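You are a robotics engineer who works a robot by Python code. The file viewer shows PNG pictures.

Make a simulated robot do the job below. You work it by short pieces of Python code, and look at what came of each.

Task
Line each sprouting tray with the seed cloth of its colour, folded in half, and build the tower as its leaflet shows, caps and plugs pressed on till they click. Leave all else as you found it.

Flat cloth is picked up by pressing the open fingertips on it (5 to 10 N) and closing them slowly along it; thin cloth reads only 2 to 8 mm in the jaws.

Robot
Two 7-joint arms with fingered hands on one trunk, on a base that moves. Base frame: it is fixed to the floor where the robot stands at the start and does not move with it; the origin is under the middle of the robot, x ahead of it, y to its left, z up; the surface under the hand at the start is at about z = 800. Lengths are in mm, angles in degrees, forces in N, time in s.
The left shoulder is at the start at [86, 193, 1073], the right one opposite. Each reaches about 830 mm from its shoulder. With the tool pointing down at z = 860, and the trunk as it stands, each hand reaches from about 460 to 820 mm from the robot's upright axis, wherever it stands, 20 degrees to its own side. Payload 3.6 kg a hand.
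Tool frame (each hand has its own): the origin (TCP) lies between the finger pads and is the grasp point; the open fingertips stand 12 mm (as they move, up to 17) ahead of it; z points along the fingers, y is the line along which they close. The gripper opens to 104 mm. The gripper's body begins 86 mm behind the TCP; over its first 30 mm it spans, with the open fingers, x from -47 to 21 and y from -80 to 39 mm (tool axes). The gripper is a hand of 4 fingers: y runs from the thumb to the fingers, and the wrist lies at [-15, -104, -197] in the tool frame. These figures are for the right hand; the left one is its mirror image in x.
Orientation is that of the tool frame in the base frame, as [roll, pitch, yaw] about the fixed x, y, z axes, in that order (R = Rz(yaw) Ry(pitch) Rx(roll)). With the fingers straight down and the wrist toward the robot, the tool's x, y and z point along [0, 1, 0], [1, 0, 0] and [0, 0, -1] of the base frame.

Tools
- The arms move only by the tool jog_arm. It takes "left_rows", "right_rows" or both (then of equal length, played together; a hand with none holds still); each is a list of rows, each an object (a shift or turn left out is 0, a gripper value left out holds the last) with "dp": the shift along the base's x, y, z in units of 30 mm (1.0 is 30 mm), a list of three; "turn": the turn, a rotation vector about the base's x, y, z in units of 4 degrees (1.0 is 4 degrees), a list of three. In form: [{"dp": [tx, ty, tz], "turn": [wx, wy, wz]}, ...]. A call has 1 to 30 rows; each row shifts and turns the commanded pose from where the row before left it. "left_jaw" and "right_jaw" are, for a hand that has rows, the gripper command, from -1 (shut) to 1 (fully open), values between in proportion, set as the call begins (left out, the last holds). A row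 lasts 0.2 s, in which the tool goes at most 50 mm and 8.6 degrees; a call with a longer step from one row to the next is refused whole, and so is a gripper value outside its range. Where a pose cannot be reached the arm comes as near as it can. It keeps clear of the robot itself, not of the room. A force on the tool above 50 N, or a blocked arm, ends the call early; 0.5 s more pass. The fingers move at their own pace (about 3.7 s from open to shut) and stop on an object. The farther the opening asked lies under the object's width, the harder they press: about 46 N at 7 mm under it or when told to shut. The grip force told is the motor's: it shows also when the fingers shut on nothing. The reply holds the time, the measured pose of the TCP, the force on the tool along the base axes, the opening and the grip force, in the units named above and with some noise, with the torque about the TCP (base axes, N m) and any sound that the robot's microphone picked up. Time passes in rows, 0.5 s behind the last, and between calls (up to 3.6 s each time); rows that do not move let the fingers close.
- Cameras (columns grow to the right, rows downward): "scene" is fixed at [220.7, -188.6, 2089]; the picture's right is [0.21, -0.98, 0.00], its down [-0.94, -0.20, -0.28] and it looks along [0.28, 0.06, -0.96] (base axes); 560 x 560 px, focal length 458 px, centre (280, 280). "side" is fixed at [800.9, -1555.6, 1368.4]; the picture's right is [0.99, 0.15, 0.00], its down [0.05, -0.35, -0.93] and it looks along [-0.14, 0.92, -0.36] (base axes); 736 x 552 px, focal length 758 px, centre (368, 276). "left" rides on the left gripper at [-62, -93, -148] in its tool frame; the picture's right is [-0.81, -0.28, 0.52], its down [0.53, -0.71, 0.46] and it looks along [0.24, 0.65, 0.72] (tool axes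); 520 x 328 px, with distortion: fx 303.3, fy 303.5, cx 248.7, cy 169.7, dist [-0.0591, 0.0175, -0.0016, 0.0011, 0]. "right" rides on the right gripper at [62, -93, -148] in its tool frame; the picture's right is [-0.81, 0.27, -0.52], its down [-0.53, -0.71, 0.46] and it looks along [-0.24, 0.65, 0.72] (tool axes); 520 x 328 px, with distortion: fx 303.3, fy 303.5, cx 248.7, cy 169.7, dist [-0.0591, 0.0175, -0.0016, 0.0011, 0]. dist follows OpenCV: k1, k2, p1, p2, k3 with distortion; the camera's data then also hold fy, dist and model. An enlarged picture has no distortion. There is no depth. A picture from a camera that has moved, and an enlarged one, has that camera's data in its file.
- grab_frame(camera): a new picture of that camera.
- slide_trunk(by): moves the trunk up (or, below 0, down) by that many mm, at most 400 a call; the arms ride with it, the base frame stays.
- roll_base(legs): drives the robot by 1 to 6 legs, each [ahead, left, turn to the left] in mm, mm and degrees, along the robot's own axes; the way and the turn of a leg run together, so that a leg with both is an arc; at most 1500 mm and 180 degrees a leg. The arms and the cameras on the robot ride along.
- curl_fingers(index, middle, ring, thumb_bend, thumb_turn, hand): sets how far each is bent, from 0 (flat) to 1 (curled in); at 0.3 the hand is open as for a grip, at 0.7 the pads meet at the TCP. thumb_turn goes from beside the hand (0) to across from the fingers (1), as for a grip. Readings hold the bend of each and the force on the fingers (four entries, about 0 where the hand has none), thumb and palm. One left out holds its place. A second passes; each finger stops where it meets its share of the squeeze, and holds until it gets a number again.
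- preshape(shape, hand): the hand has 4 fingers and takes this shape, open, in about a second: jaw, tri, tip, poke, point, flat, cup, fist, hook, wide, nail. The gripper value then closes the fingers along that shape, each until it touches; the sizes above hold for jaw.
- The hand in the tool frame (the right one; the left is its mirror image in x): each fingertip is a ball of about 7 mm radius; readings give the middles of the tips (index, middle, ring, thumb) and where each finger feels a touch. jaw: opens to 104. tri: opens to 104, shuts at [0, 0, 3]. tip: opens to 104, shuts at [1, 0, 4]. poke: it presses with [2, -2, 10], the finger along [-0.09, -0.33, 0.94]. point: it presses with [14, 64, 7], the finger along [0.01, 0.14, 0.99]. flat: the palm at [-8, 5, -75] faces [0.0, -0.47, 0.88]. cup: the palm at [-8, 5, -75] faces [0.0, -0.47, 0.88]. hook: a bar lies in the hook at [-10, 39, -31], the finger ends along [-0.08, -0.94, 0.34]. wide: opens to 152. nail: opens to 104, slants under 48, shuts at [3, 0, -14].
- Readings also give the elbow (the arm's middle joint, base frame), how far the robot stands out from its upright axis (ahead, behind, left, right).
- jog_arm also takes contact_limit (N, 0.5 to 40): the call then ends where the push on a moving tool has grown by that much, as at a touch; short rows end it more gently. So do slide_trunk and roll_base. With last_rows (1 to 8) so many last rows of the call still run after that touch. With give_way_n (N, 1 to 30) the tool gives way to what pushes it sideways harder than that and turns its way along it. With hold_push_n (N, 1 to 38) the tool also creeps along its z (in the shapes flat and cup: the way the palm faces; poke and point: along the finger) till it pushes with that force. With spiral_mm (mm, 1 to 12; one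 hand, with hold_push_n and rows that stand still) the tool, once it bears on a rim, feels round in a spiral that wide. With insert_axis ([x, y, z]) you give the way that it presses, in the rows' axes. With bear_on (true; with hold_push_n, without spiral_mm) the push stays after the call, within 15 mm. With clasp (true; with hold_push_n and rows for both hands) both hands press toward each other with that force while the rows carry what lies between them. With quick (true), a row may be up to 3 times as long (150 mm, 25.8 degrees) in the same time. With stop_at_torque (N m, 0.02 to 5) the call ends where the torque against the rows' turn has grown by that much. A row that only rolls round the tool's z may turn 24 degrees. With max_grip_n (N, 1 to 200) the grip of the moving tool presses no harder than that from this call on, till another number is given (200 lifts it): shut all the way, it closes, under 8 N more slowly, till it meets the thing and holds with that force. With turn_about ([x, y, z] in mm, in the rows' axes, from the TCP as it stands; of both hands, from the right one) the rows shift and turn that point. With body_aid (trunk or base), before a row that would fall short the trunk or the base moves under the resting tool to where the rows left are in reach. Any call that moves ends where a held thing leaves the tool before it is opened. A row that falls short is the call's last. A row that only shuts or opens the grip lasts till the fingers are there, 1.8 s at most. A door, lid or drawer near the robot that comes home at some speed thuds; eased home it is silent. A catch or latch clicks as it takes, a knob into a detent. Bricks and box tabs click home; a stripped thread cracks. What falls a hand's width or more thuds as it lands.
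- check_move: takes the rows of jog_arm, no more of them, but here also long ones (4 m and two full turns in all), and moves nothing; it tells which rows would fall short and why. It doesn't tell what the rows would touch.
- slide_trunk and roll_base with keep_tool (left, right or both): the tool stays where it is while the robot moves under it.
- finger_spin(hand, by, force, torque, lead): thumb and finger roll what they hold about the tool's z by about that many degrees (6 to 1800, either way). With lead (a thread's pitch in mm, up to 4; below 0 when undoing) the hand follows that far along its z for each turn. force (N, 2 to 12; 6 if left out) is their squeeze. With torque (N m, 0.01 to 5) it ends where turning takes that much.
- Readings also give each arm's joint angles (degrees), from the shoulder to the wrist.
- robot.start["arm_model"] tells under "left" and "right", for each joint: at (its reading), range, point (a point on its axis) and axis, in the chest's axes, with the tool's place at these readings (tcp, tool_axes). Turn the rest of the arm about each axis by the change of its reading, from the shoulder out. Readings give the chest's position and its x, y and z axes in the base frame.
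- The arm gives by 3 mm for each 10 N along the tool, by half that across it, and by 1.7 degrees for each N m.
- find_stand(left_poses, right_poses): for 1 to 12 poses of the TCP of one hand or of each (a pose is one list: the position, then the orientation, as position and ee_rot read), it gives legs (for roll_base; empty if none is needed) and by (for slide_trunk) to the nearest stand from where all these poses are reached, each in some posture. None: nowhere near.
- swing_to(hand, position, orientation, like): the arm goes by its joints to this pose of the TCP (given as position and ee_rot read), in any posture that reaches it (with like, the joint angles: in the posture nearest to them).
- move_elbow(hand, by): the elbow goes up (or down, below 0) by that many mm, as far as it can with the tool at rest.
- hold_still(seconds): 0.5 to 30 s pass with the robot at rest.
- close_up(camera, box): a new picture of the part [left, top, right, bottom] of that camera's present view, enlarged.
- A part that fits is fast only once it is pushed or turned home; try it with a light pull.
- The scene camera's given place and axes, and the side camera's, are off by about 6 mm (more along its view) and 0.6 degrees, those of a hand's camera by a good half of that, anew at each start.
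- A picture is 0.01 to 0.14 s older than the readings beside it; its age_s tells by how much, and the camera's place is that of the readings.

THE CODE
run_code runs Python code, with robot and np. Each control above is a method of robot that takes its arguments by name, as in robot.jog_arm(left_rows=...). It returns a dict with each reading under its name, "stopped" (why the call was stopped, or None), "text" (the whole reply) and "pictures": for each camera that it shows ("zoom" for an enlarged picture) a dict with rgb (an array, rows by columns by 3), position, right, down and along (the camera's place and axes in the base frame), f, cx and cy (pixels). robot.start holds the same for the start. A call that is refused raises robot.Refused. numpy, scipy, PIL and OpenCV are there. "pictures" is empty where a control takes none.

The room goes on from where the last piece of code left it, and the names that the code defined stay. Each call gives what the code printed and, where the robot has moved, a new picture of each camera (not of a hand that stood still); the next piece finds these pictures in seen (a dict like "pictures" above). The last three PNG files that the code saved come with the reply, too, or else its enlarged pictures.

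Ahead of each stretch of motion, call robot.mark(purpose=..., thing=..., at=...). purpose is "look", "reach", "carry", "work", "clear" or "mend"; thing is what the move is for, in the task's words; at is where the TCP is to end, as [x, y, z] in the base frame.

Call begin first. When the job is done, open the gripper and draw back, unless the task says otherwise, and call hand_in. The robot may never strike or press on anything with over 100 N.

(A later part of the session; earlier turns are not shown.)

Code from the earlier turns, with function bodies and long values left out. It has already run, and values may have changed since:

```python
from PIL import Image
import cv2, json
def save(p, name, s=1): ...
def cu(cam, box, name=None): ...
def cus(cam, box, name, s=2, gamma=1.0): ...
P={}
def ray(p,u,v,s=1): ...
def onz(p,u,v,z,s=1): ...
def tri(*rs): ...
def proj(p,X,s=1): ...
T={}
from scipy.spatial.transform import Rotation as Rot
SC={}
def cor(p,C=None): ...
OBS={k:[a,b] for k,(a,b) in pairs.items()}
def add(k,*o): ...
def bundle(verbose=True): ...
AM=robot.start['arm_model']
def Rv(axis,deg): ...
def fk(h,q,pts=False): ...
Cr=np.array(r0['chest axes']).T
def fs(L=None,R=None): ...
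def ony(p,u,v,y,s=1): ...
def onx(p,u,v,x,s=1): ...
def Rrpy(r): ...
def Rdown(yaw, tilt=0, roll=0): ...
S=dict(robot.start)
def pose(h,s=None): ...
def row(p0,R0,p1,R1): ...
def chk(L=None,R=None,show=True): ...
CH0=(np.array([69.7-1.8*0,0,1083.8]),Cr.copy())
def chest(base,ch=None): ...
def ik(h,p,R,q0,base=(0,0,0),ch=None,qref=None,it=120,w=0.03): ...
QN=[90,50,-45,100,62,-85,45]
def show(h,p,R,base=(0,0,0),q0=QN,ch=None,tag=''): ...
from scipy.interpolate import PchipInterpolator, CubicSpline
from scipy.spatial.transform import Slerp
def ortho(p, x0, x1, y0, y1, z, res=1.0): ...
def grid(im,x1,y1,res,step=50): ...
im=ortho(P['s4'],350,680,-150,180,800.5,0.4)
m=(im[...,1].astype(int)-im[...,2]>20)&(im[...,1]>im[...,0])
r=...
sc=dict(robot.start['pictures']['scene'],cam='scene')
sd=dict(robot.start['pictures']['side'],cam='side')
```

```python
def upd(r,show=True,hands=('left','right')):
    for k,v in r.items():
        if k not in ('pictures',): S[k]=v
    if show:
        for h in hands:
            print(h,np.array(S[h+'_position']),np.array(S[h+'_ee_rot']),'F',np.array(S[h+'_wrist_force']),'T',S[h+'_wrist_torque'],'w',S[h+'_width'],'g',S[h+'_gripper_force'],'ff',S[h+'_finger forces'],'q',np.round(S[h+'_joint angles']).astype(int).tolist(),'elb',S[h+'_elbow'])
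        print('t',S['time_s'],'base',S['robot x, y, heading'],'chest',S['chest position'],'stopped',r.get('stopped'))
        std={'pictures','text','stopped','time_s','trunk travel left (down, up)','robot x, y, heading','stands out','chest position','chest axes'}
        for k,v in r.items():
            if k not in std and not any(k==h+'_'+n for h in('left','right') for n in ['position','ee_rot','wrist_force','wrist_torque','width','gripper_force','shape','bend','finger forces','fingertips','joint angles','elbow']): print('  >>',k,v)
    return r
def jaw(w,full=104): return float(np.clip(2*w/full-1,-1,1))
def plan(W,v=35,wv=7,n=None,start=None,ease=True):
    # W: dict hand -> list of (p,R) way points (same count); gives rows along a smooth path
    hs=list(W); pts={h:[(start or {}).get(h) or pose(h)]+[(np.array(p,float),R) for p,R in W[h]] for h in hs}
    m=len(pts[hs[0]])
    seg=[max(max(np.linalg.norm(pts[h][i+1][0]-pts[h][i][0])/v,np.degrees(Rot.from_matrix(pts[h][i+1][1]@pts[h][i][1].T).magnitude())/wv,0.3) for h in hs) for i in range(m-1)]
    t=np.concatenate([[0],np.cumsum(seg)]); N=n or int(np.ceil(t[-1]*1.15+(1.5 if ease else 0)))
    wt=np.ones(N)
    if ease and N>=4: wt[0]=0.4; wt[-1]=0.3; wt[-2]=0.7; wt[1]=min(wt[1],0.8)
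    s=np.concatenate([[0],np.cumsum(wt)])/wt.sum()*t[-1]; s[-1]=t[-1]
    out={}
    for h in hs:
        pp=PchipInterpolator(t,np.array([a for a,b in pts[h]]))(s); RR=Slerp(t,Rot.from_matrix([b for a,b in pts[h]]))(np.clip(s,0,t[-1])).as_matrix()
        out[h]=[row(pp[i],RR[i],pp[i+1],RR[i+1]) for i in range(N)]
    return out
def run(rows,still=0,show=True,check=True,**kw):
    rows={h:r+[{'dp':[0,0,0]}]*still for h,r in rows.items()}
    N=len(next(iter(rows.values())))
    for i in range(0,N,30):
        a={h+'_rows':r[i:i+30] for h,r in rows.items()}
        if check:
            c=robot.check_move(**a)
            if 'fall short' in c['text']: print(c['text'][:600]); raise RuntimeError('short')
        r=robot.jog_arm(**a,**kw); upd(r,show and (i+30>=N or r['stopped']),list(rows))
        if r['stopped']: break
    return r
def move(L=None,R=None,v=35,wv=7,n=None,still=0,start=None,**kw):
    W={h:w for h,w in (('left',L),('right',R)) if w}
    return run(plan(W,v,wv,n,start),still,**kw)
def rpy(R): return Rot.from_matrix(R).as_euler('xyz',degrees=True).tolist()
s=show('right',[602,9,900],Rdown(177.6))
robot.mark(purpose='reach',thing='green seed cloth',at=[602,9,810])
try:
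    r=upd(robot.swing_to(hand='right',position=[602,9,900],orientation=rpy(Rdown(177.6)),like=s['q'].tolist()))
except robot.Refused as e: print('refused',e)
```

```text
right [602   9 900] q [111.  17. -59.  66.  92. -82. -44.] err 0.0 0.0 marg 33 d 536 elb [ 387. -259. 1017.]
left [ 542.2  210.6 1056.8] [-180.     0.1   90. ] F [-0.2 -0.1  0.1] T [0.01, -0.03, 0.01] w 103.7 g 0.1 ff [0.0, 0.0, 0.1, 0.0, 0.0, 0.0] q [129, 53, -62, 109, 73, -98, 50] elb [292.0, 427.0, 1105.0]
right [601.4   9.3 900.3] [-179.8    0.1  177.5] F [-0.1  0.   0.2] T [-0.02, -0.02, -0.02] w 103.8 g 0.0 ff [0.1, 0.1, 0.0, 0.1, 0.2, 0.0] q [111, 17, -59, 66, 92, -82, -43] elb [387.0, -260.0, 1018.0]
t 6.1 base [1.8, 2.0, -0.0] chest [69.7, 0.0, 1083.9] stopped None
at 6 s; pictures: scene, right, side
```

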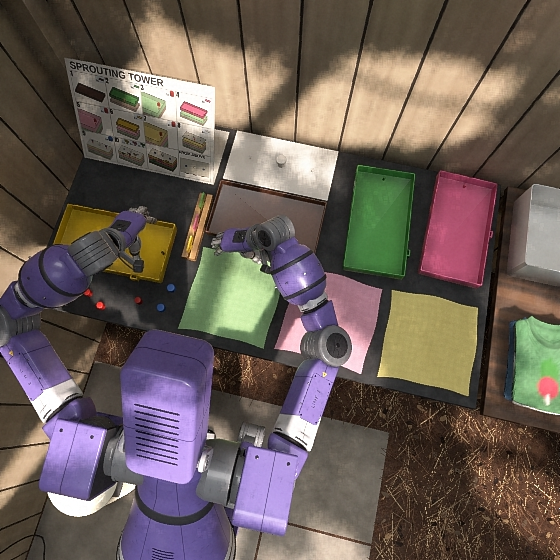

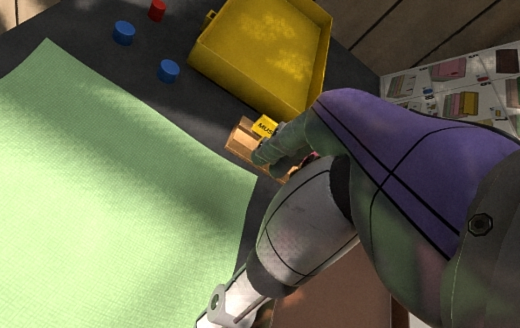

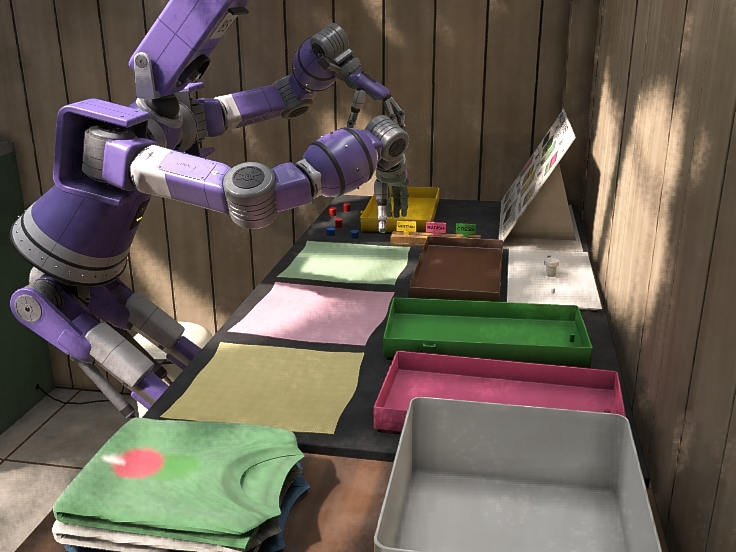

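```python
def shot(key,cam,box,name=None,gamma=0.8,s=None):
    s=s or {'scene':1.8,'side':1.5,'left':2,'right':2}[cam]
    p=cus(cam,box,name or '/tmp/x.png',s,gamma); p['cam']=cam; P[key]=p; SC[key]=s
    p['tool']=pose(cam) if cam in('left','right') else None
    return p
shot('r2','right',[20,0,280,164],'a.png',0.7)
shot('r3','right',[170,40,360,220],'b.png',0.7)
shot('s9','scene',[265,235,485,405],None)
shot('r2full','right',[0,0,520,328],None)
im=ortho(P['s9'],340,660,-700,-110,800.5,0.5); Image.fromarray(grid(im,660,-110,0.5)).save('c.png')
```

```text
at 6 s; pictures: b.png, x.png, c.png
```

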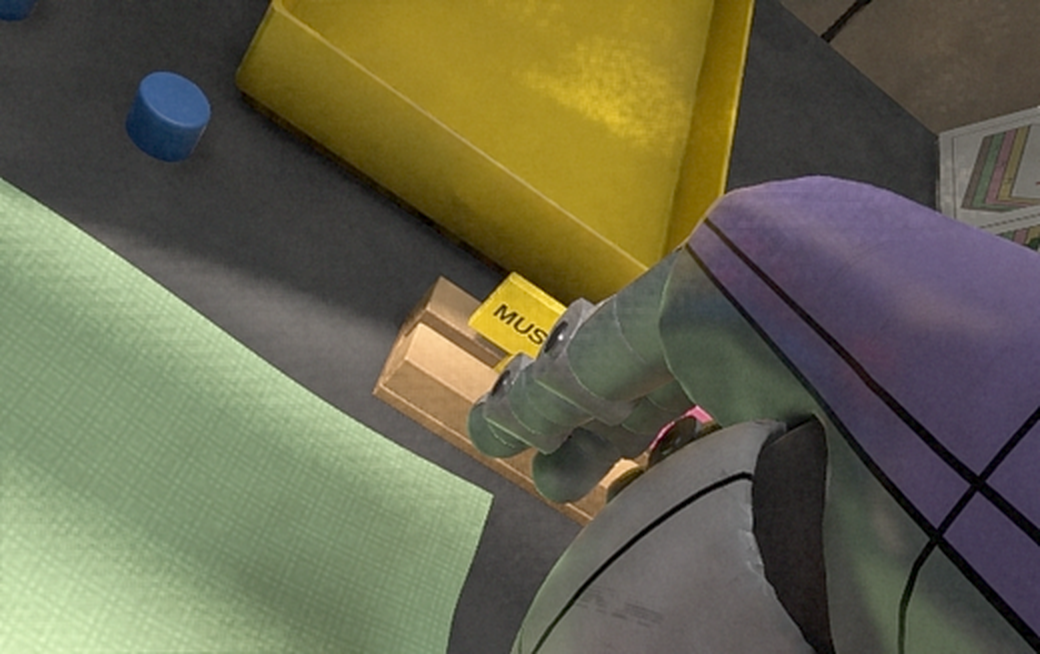

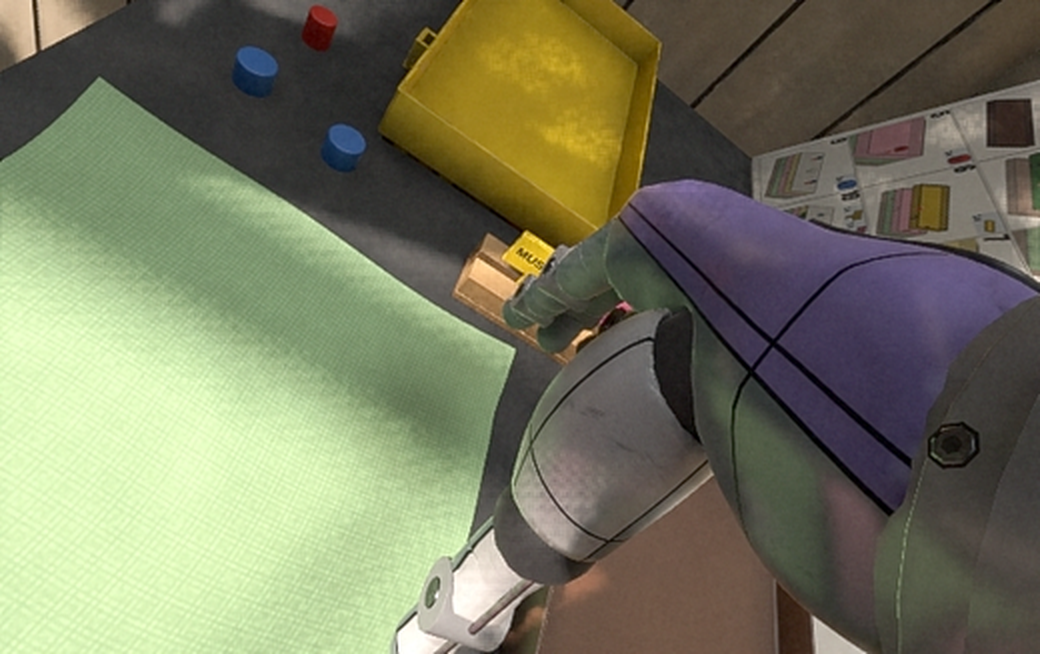

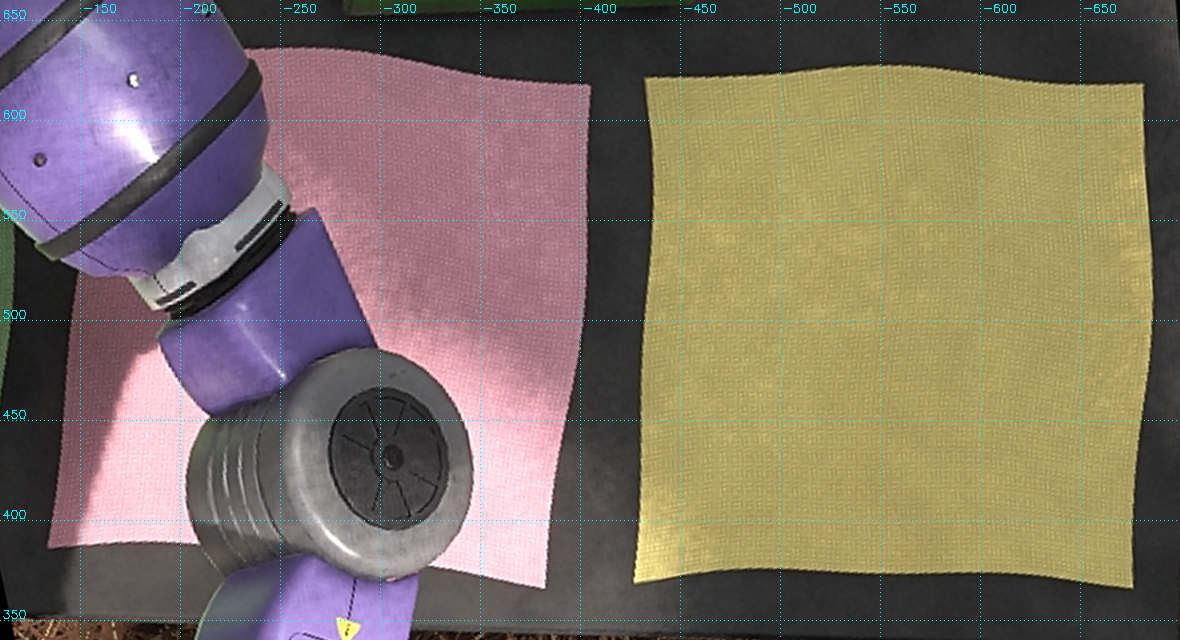

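```python
def shot(key,cam,box,name=None,gamma=0.8,s=None):
    s=s or {'scene':1.8,'side':1.5,'left':2,'right':2}[cam]
    p=cus(cam,box,name,s,gamma) if name else cu(cam,box); p['cam']=cam; P[key]=p; SC[key]=s
    p['tool']=pose(cam) if cam in('left','right') else None
    return p
p,R=pose('right'); tips=np.array(S['right_fingertips'])@R.T+p
print('tips proj',proj(cor(P['r3']),tips,2))
for k,a,uv in [('gc_fl','r3',(493,494)),('b1','r3',(174,97)),('y_nr','r3',(273,4)),('lab_y_n','r3',(513,274)),('gc_nl','r2full',(99,77)),('b2','r2full',(257,61)),('r3','r2full',(323,14)),('y_fl','r2full',(661,46))]:
    print(k,proj(cor(P[a]),T[k],2),uv); add(k,(a,)+uv)
OBS['gc_nr']=[o for o in OBS['gc_nr'] if o[0]!='d4']
bundle()
for k in ['gc_fl','gc_fr','gc_nl','b1','b2','r3','g_fl','g_nr','p_fl','b_nl','b_fr']: print(k,T[k])
print(onz(cor(P['s4']),553,721,T['gc_nl'][2],1.8))
```

```text
tips proj [[ 507.7  432.5]
 [ 572.2  479.1]
 [ 649.4  512.3]
 [ 327.7 1053.2]]
gc_fl [[492.5 494.6]] (493, 494)
b1 [[177.4  99.1]] (174, 97)
y_nr [[274.6   8. ]] (273, 4)
lab_y_n [[511.5 276.6]] (513, 274)
gc_nl [[100.   76.9]] (99, 77)
b2 [[258.1  60.7]] (257, 61)
r3 [[324.5  15.2]] (323, 14)
y_fl [[660.5  42.5]] (661, 46)
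scene [-1.66, 2.49, 4.97, -0.25, 0.06, 0.46]
side [2.12, 0.98, -0.05, 0.16, -0.29, 0.07]
left [-1.12, -0.59, -2.06, -0.05, 0.11, 0.36]
right [0.37, 1.4, 0.48, 0.11, -0.09, -0.06]
  res r1 l_fr [-1.2  0.7]
  res r1 lpegR [ 1.3 -1.2]
  res s2 b_nl [0.6 1.4]
  res s2 lpegR [-0.6  1.8]
  res r2full y_fl [-0.6 -3.1]
gc_fl [638.9 133.8 801.4]
gc_fr [ 632.2 -115.2  801.4]
gc_nl [387.3 143.6 801.3]
b1 [495.7 190.6 815.6]
b2 [434.  203.4 815.5]
r3 [440.7 271.5 819.7]
g_fl [ 977.7 -272.9  841.7]
g_nr [ 655.5 -455.3  841.8]
p_fl [1010.3 -518.6  841.6]
b_nl [679.7 130.4 830.1]
b_fr [ 842.7 -199.5  830.1]
[ 380.3 -106.   801.3]
at 6 s; pictures: none, as the robot has not moved
```

```python
robot.mark(purpose='reach',thing='green seed cloth',at=[424,17,818])
r=move(L=[([450,80,930],Rdown(25)),([424,17,826],Rdown(-2.4))],R=[([602,9,880],Rdown(177.6)),([602,9,826],Rdown(177.6))],left_jaw=jaw(52),right_jaw=jaw(52))
print(S['left_fingertips'],S['right_fingertips'],S['left_bend'])
shot('t','left',[100,60,420,328],'a.png'); shot('t2','right',[100,60,420,328],'b.png')
```

```text
left [423.4  17.2 825.9] [-179.8   -0.2   -2.3] F [-0.1 -0.2  0. ] T [0.02, -0.01, 0.0] w 51.4 g 0.1 ff [0.1, 0.1, 0.1, 0.1, 0.0, 0.0] q [99, 41, -69, 116, 89, -67, -24] elb [319.0, 378.0, 975.0]
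right [602.3   9.1 825.8] [179.9  -0.1 177.7] F [-0.1  0.   0.2] T [-0.02, -0.02, 0.0] w 50.9 g 0.1 ff [0.0, 0.0, 0.0, 0.0, 0.0, 0.1] q [104, 17, -60, 65, 89, -76, -49] elb [378.0, -259.0, 979.0]
t 10.0 base [1.8, 2.0, -0.0] chest [69.6, 0.0, 1084.1] stopped None
  >> left joints allow a turn about the tool's z of [170.0, -160.0]
  >> right joints allow a turn about the tool's z of [180.0, -30.0]
[[-6.2, 33.9, 3.8], [11.5, 33.1, 2.1], [27.3, 33.9, -0.4], [0.9, -34.8, 2.7]] [[6.0, 33.5, 4.0], [-11.6, 32.1, 2.6], [-27.0, 34.0, 0.1], [-1.8, -33.0, 3.2]] [0.5, 0.5, 0.5, 0.52, 1.0]
at 10 s; pictures: scene, right, left, side, a.png, b.png
```

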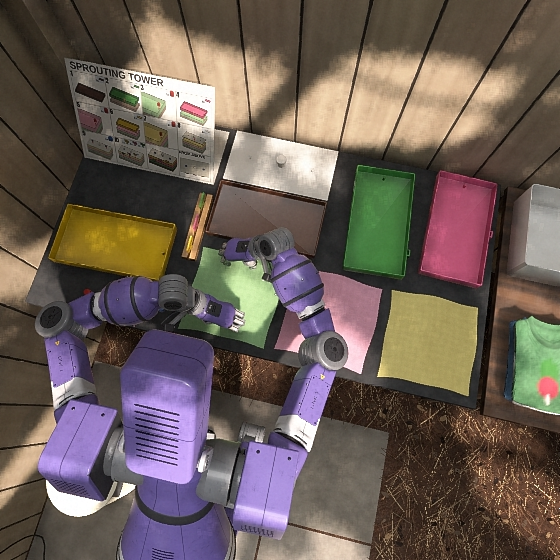

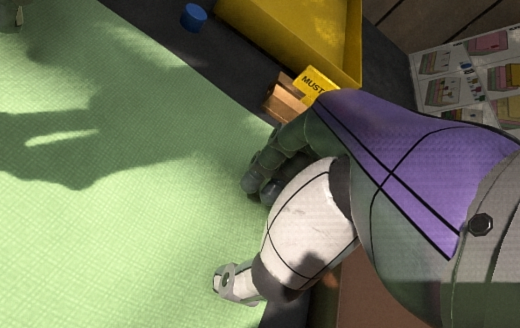

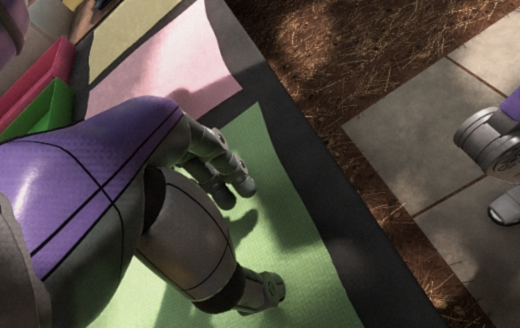

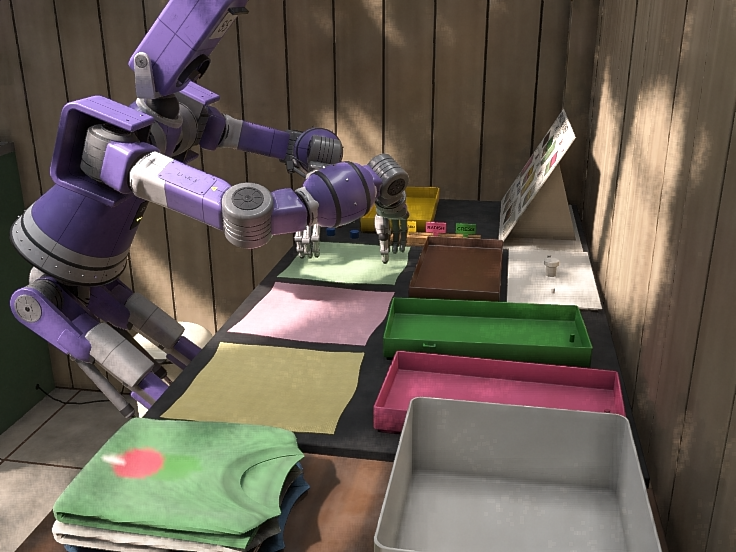

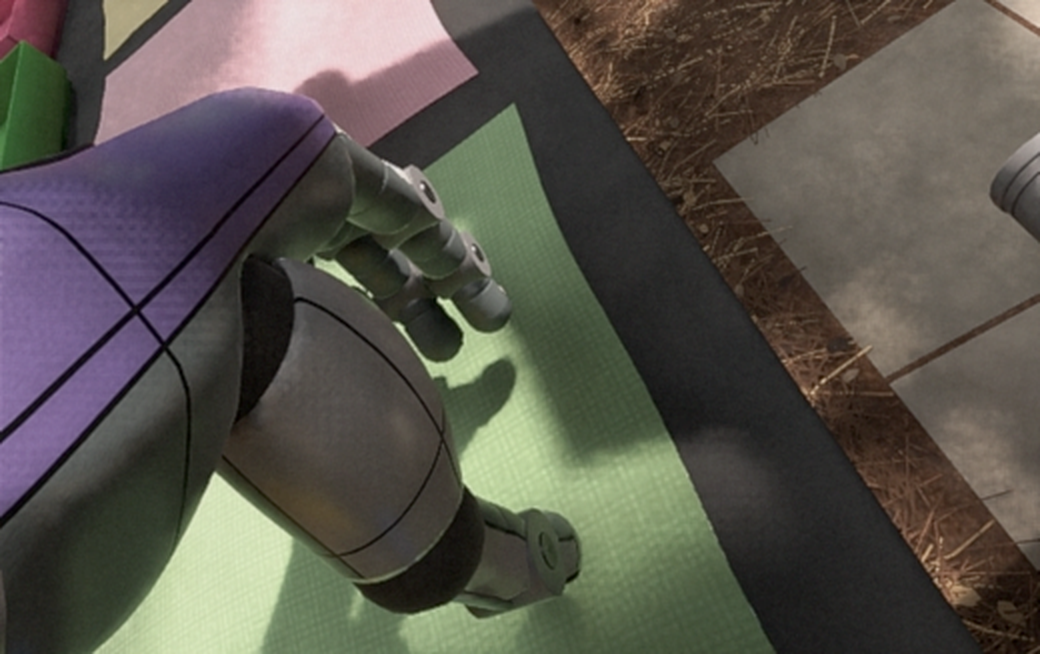

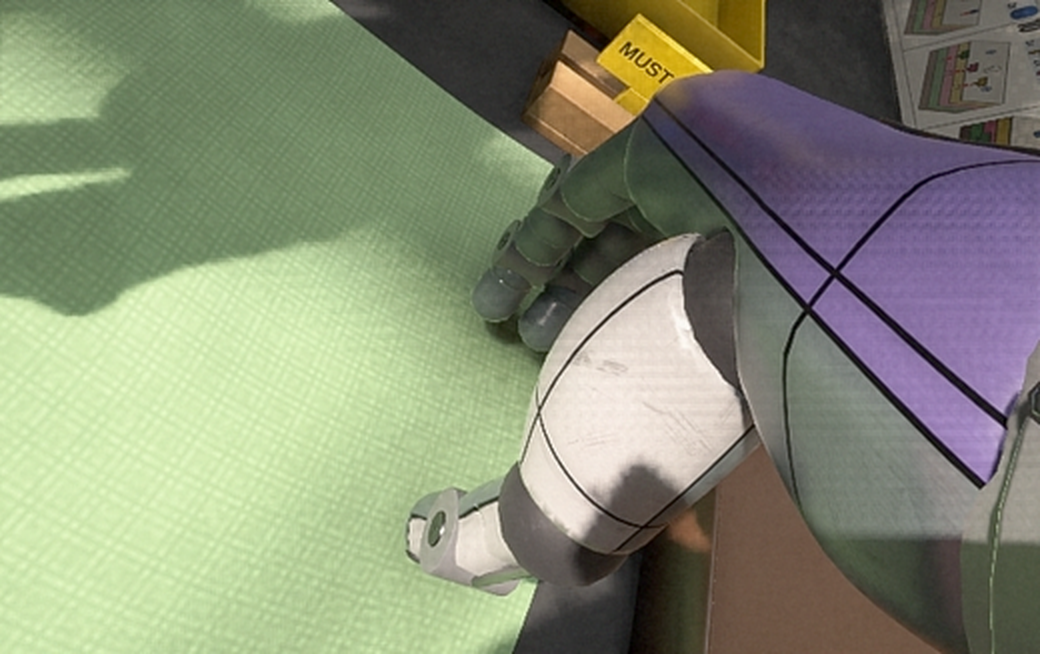

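```python
P['l3']=P['t']; SC['l3']=2; P['r4']=P['t2']; SC['r4']=2
shot('s10','scene',[45,170,185,310])
add('gc_nr',('l3',515,103)); add('pc_nr',('l3',478,73)); add('lab_y_n',('r4',639,14))
shot('l3full','left',[0,0,520,328]); shot('r4full','right',[0,0,520,328])
robot.mark(purpose='reach',thing='green seed cloth',at=[424,17,811])
r=move(L=[([424,17,815],Rdown(-2.4))],R=[([602,9,815],Rdown(177.6))],n=3,show=False)
z=[{'dp':[0,0,0]}]
r=upd(robot.jog_arm(left_rows=z*7,right_rows=z*7,hold_push_n=7))
print(S['left_fingertips'],S['right_fingertips'])
```

```text
left [424.7  16.4 812.9] [179.5   0.   -2.7] F [0.2 1.2 9.6] T [0.0, 0.0, -0.04] w 52.5 g 0.1 ff [0.0, 0.1, 0.0, 0.0, 0.2, 0.0] q [97, 41, -70, 115, 88, -66, -26] elb [316.0, 377.0, 967.0]
right [602.6   9.6 812.6] [-180.     0.2  177.7] F [0.3 0.1 7.7] T [-0.18, -0.04, 0.01] w 52.2 g 0.0 ff [0.0, 0.0, 0.0, 0.0, 0.0, 0.0] q [102, 16, -60, 64, 88, -75, -50] elb [376.0, -257.0, 973.0]
t 13.0 base [1.8, 2.0, -0.0] chest [68.8, 0.1, 1084.2] stopped None
  >> left_mean force [0.23, 0.63, 6.24]
  >> right_mean force [0.06, -0.37, 5.79]
  >> left joints allow a turn about the tool's z of [170.0, -160.0]
  >> right joints allow a turn about the tool's z of [180.0, -30.0]
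[[-5.9, 32.6, 5.9], [11.5, 33.1, 2.1], [27.3, 33.9, -0.4], [-0.2, -34.1, 3.7]] [[6.0, 33.5, 4.0], [-11.8, 33.2, 3.2], [-27.0, 34.0, 0.1], [0.1, -33.6, 2.2]]
at 13 s; pictures: scene, right, left, side, 044_zoom.png, 045_zoom.png, 046_zoom.png
```

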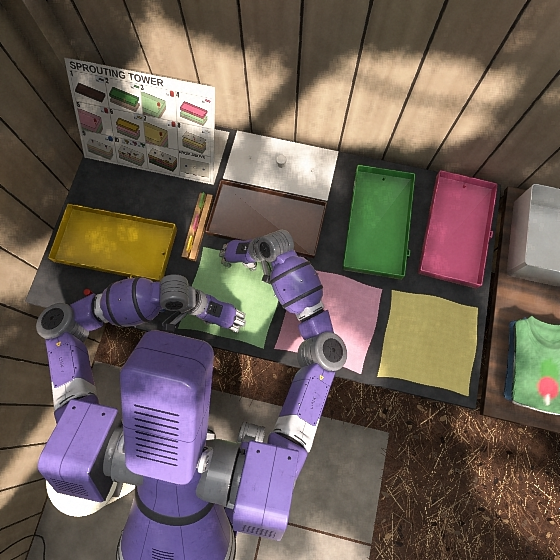

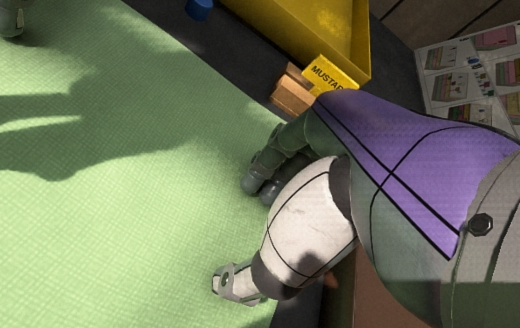

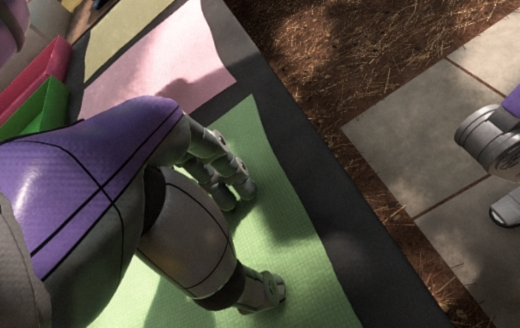

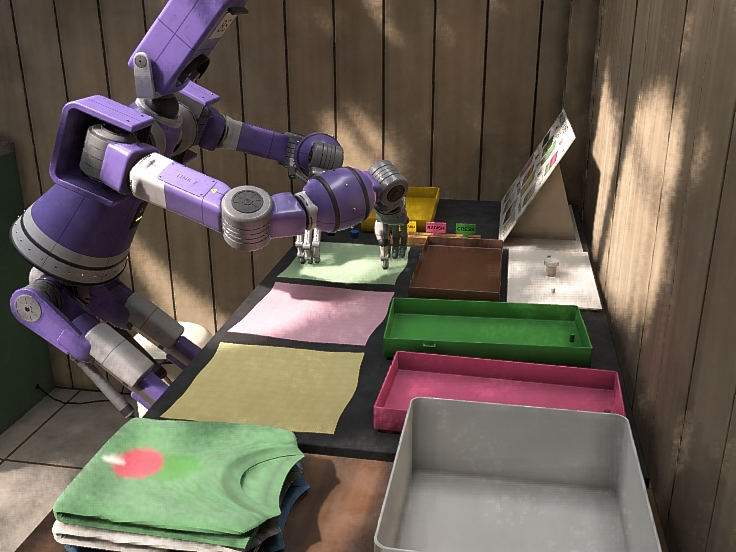

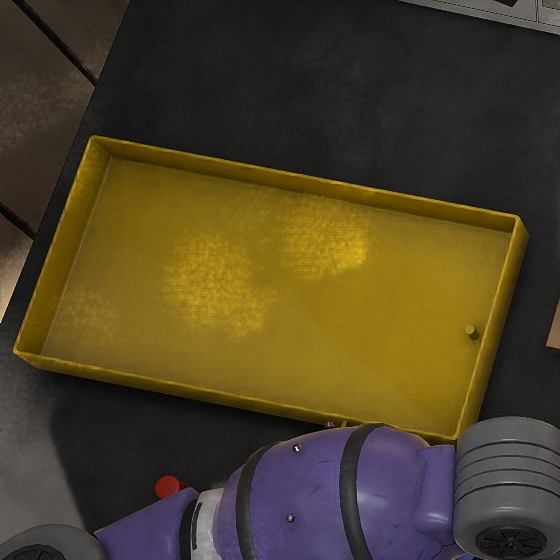

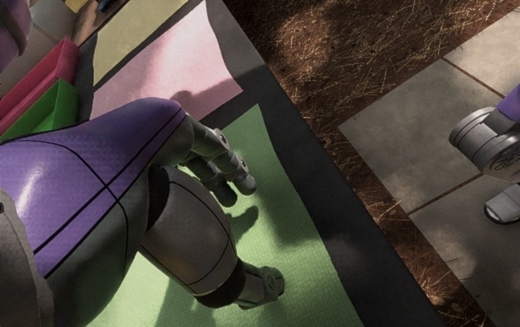

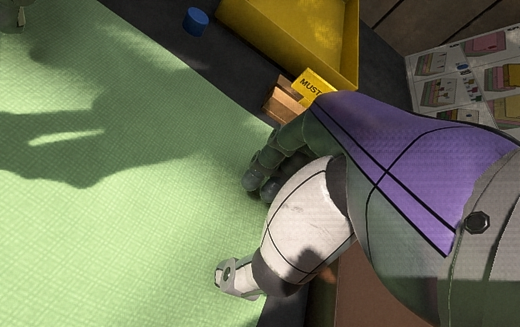

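```python
robot.mark(purpose='work',thing='green seed cloth',at=[424,17,812])
r=upd(robot.jog_arm(left_rows=z*14,right_rows=[{'turn':[-0.2,0,0]}]+z*13,hold_push_n=7,left_jaw=-1,right_jaw=-1))
print(S['left_fingertips'],S['right_fingertips'])
shot('t','left',[100,60,420,328],'a.png'); shot('t2','side',[260,200,440,320],'b.png');shot('t3','scene',[170,230,300,360],'c.png')
```

```text
left [427.1  17.3 811.8] [179.4   0.   -2.5] F [6.1 1.  7.2] T [-0.11, 0.0, 0.02] w 7.4 g 45.7 ff [0.1, 0.1, 0.1, 0.0, 0.1, 0.0] q [97, 41, -69, 115, 88, -66, -26] elb [316.0, 378.0, 967.0]
right [601.3  10.6 812. ] [-179.8   -0.1  177.9] F [-2.1  1.8  5.5] T [0.13, -0.04, 0.01] w 14.9 g 46.0 ff [0.0, 0.0, 0.0, 0.0, 0.0, 0.1] q [102, 16, -60, 64, 88, -76, -49] elb [376.0, -256.0, 973.0]
t 16.3 base [1.8, 2.0, -0.0] chest [69.3, 0.3, 1084.1] stopped None
  >> left_mean force [2.16, 0.32, 6.47]
  >> right_mean force [-0.73, 0.94, 6.69]
  >> left joints allow a turn about the tool's z of [170.0, -160.0]
  >> right joints allow a turn about the tool's z of [180.0, -30.0]
[[-3.8, 18.0, 3.0], [9.5, 1.4, 1.5], [28.3, 8.5, 1.1], [-3.6, 10.9, -5.7]] [[5.1, 19.5, 3.1], [-11.1, 19.9, 2.2], [-27.4, 17.6, 0.2], [1.9, 11.9, -4.5]]
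at 17 s; pictures: scene, right, left, side, a.png, b.png, c.png
```

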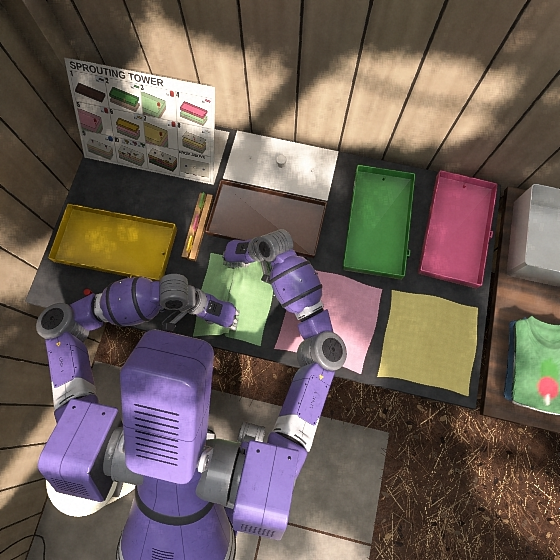

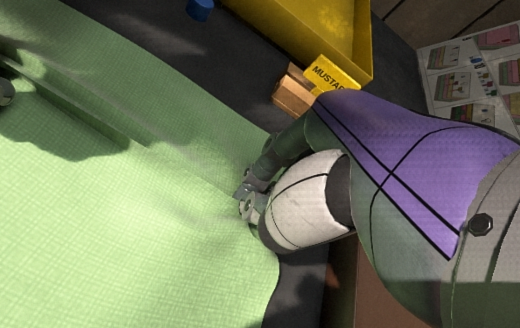

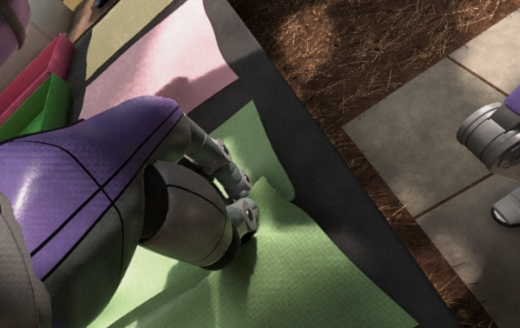

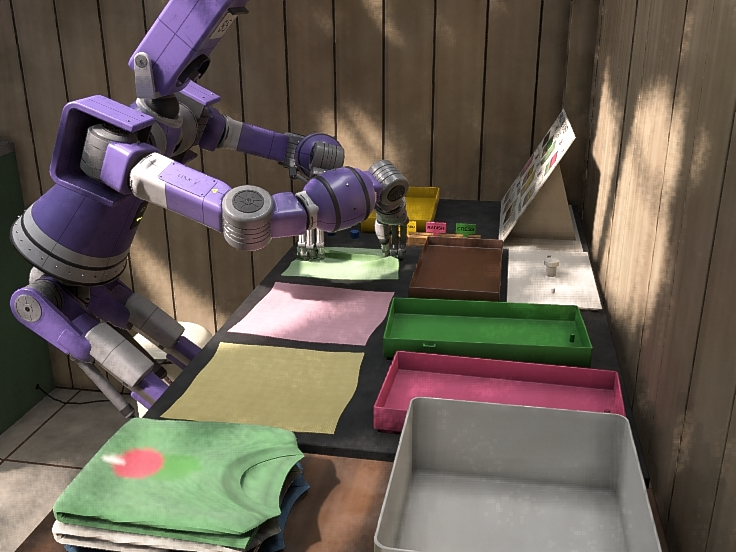

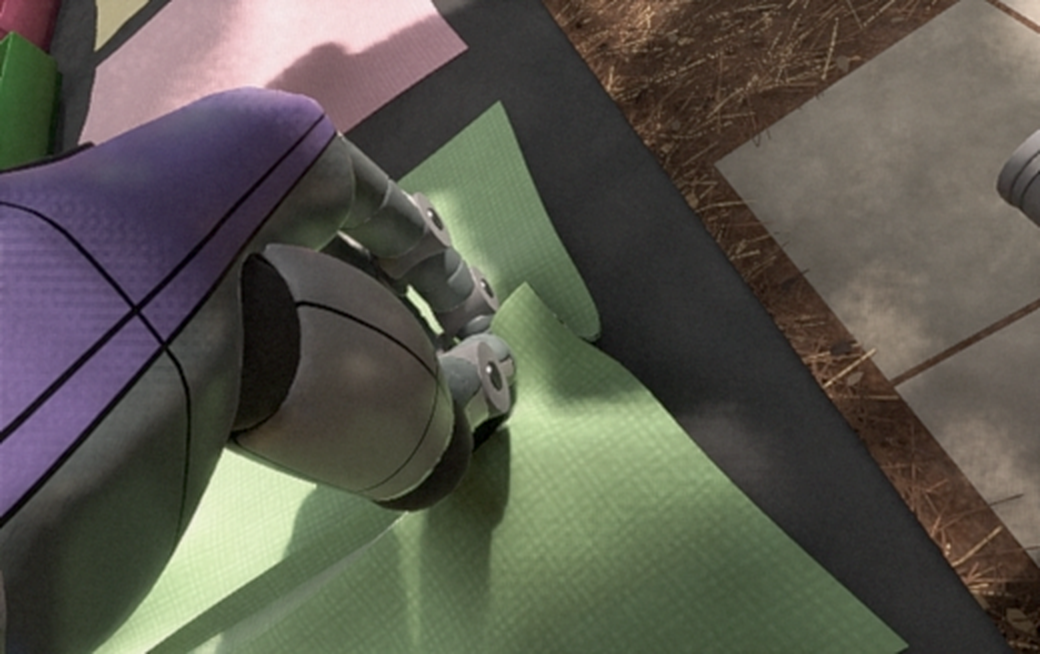

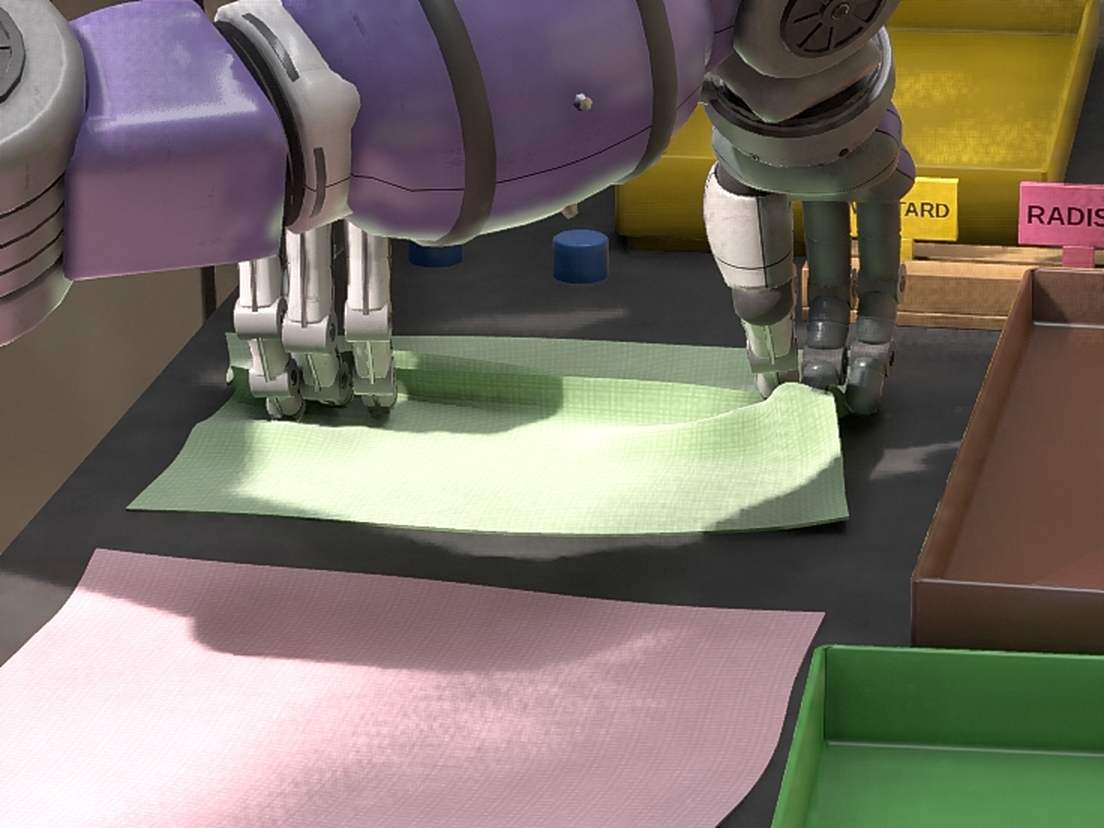

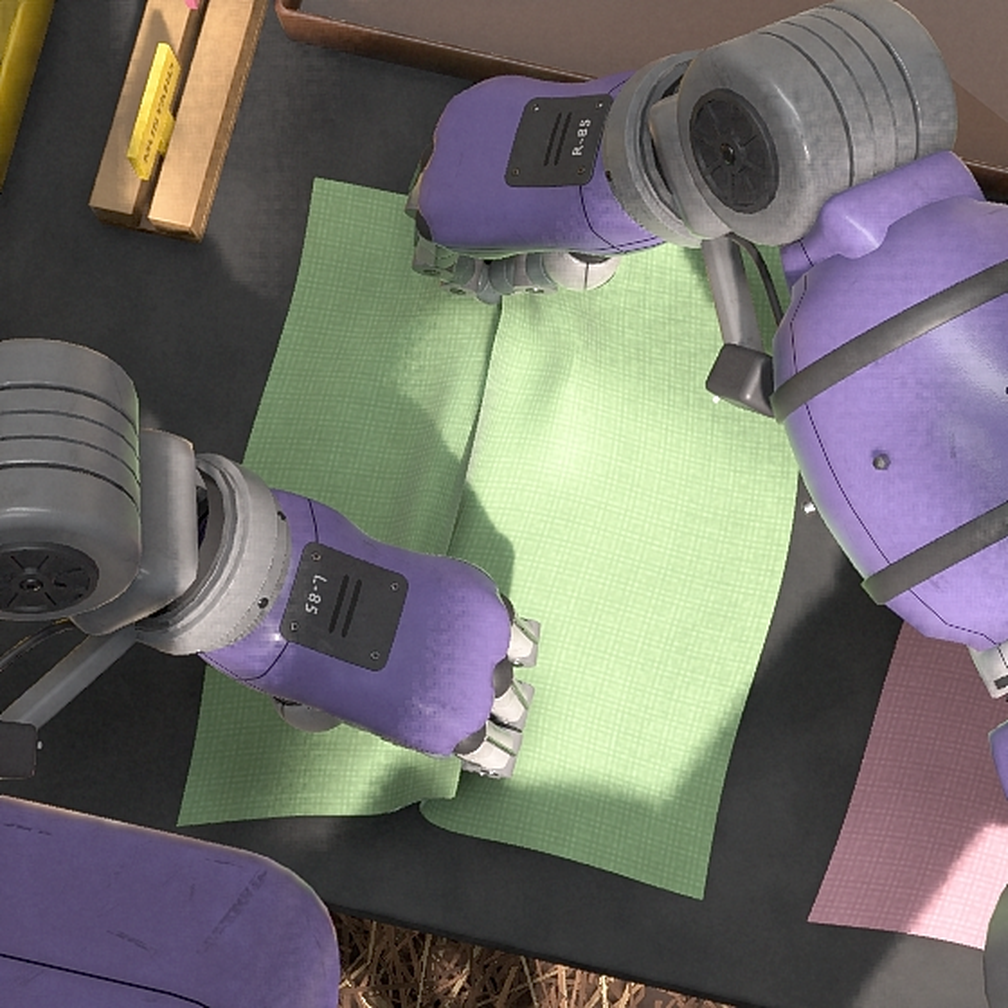

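```python
q=cor(P['t3']); print([onz(q,*uv,801,1.8) for uv in [(315,179),(178,825),(703,898)]], onz(cor(P['t2']),848,518,803,1.5))
robot.mark(purpose='carry',thing='green seed cloth',at=[424,17,945])
r=move(L=[([426,17,865],Rdown(-2.4))],R=[([602,10,865],Rdown(177.6))],v=10)
print(S['left_fingertips'],S['right_fingertips'])
shot('t','left',[100,60,420,328],'a.png'); shot('t2','side',[260,190,440,310],'b.png');shot('t3','right',[100,60,420,328],'c.png')
```

```text
[array([625.3, 108. , 801. ]), array([374.1,  96.4, 801. ]), array([386.6, -95.9, 801. ])] [634.6 -74.  803. ]
left [423.7  16.8 829.5] [179.7   0.2  -2.7] F [0.  0.2 0.3] T [-0.02, -0.02, 0.01] w 5.0 g 46.0 ff [0.1, 0.1, 0.0, 0.0, 0.0, 0.1] q [99, 41, -68, 116, 90, -68, -24] elb [319.0, 377.0, 974.0]
right [602.5   9.  830. ] [-179.5   -0.1  177.8] F [-0.2 -0.3  0. ] T [0.04, -0.03, -0.02] w 1.9 g 0.1 ff [0.0, 0.0, 0.0, 0.0, 0.0, 0.0] q [104, 16, -60, 64, 89, -77, -48] elb [379.0, -257.0, 982.0]
t 18.2 base [1.8, 2.0, -0.0] chest [69.6, 0.0, 1084.1] stopped stopped in row 4 (right hand): the held thing left the tool; the commanded pose is now the measured one
  >> left joints allow a turn about the tool's z of [170.0, -160.0]
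  >> right joints allow a turn about the tool's z of [180.0, -30.0]
  >> stopped in row 4 (right hand) the held thing left the tool; the commanded pose is now the measured one
[[-6.2, 20.1, 4.3], [10.2, -8.9, -4.4], [28.0, 6.6, 0.4], [-4.4, 11.7, -6.2]] [[7.5, 14.5, 4.0], [-11.0, 8.4, 2.0], [-27.2, 8.8, -0.4], [-0.2, 17.1, -4.3]]
at 19 s; pictures: scene, right, left, side, a.png, b.png, c.png
```

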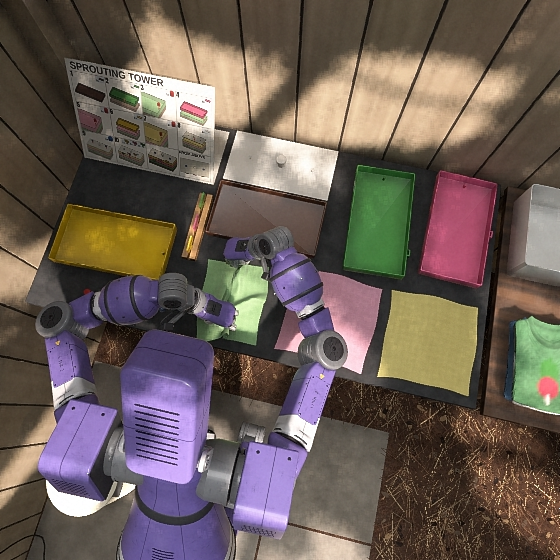

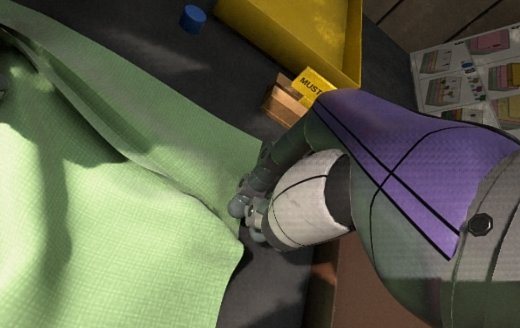

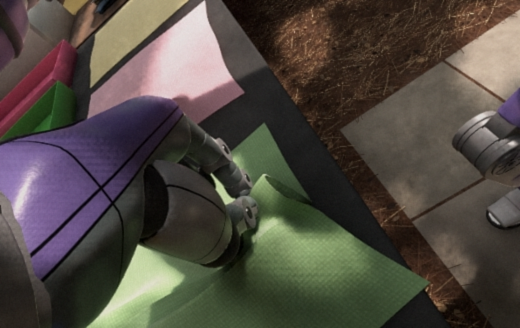

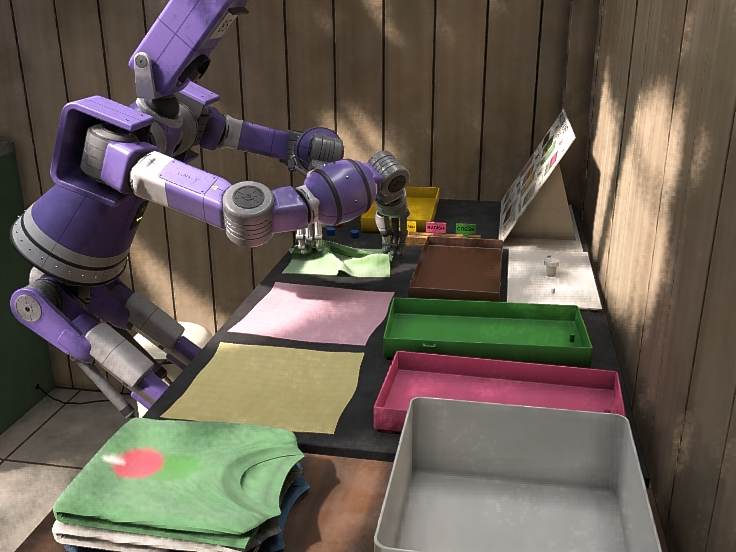

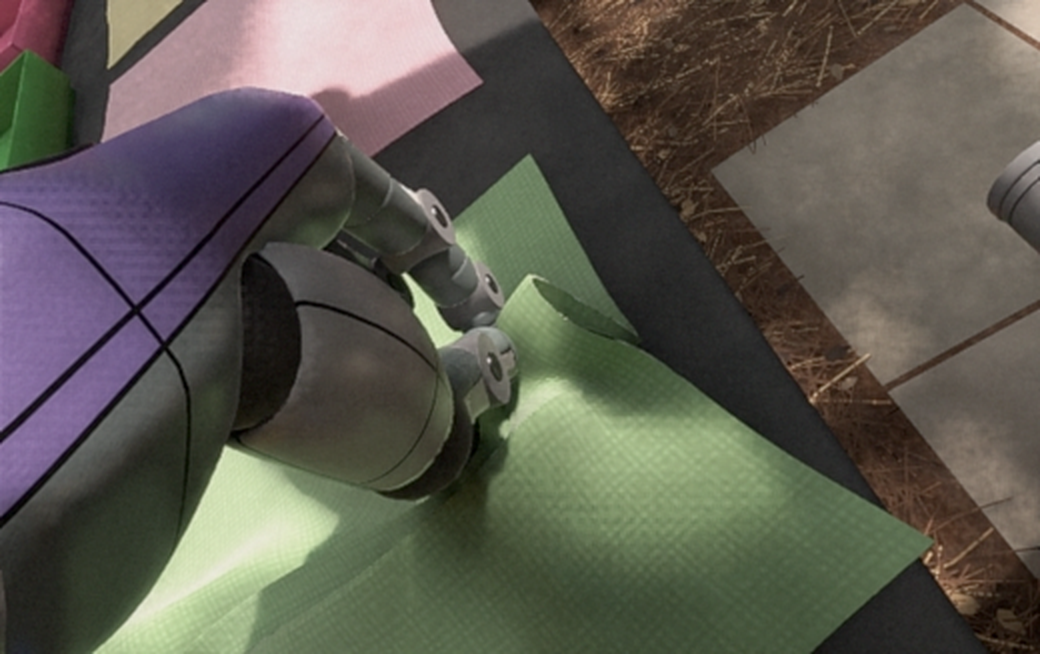

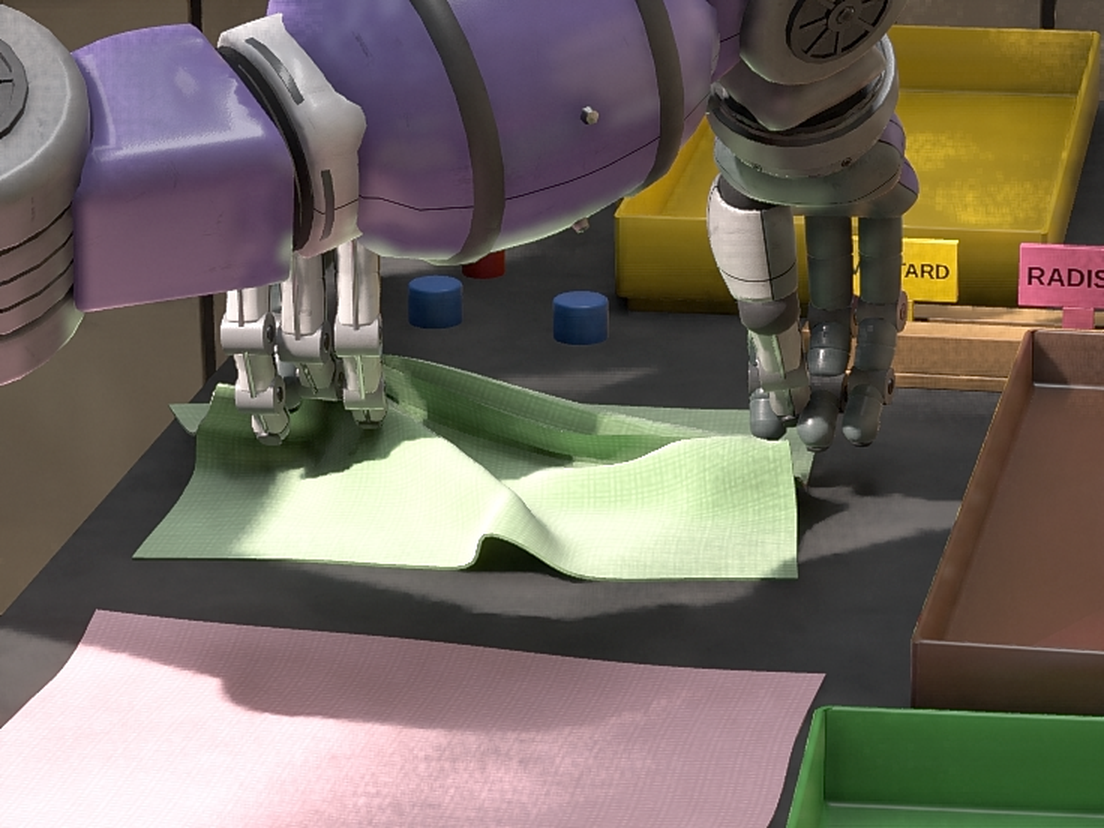

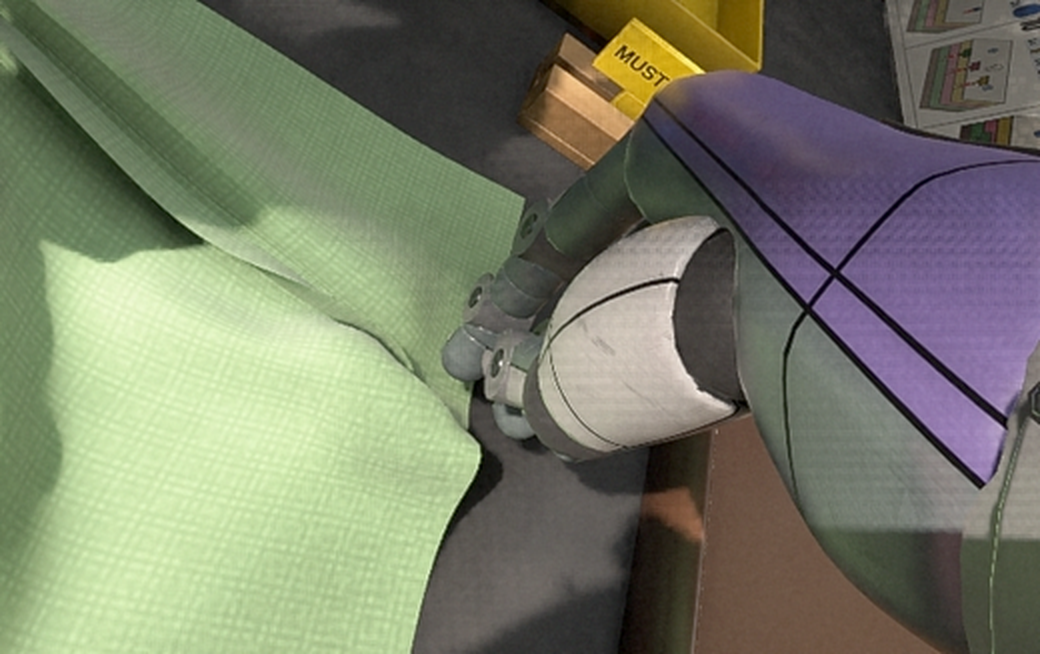

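```python
shot('t4','scene',[170,230,300,360])
im=ortho(P['t4'],340,660,-130,160,802,0.35); Image.fromarray(grid(im,660,160,0.35)).save('a.png')
shot('t5','right',[0,0,520,328])
im=ortho(P['t5'],400,660,-130,160,802,0.35); Image.fromarray(grid(im,660,160,0.35)).save('b.png')
q=cor(P['t2']); print([onz(q,*uv,801.5,1.5) for uv in [(797,577),(135,557),(470,568),(575,577)]])
print(onz(cor(P['t3']),524,200,801.5,2))
print(r['text'])
```

```text
Traceback (most recent call last):
  File "code22", line 5, in <module>
    im=ortho(P['t5'],400,660,-130,160,802,0.35); Image.fromarray(grid(im,660,160,0.35)).save('b.png')
                                                                 ~~~~^^^^^^^^^^^^^^^^^
  File "code14", line 13, in grid
    r=int(round((x1-x)/res)); im[r,::4]=(0,255,255); cv2.putText(im,str(x),(2,r-2),0,0.4,(0,255,255),1)
                              ~~^^^^^^^
IndexError: index 743 is out of bounds for axis 0 with size 743
at 19 s; pictures: a.png
```

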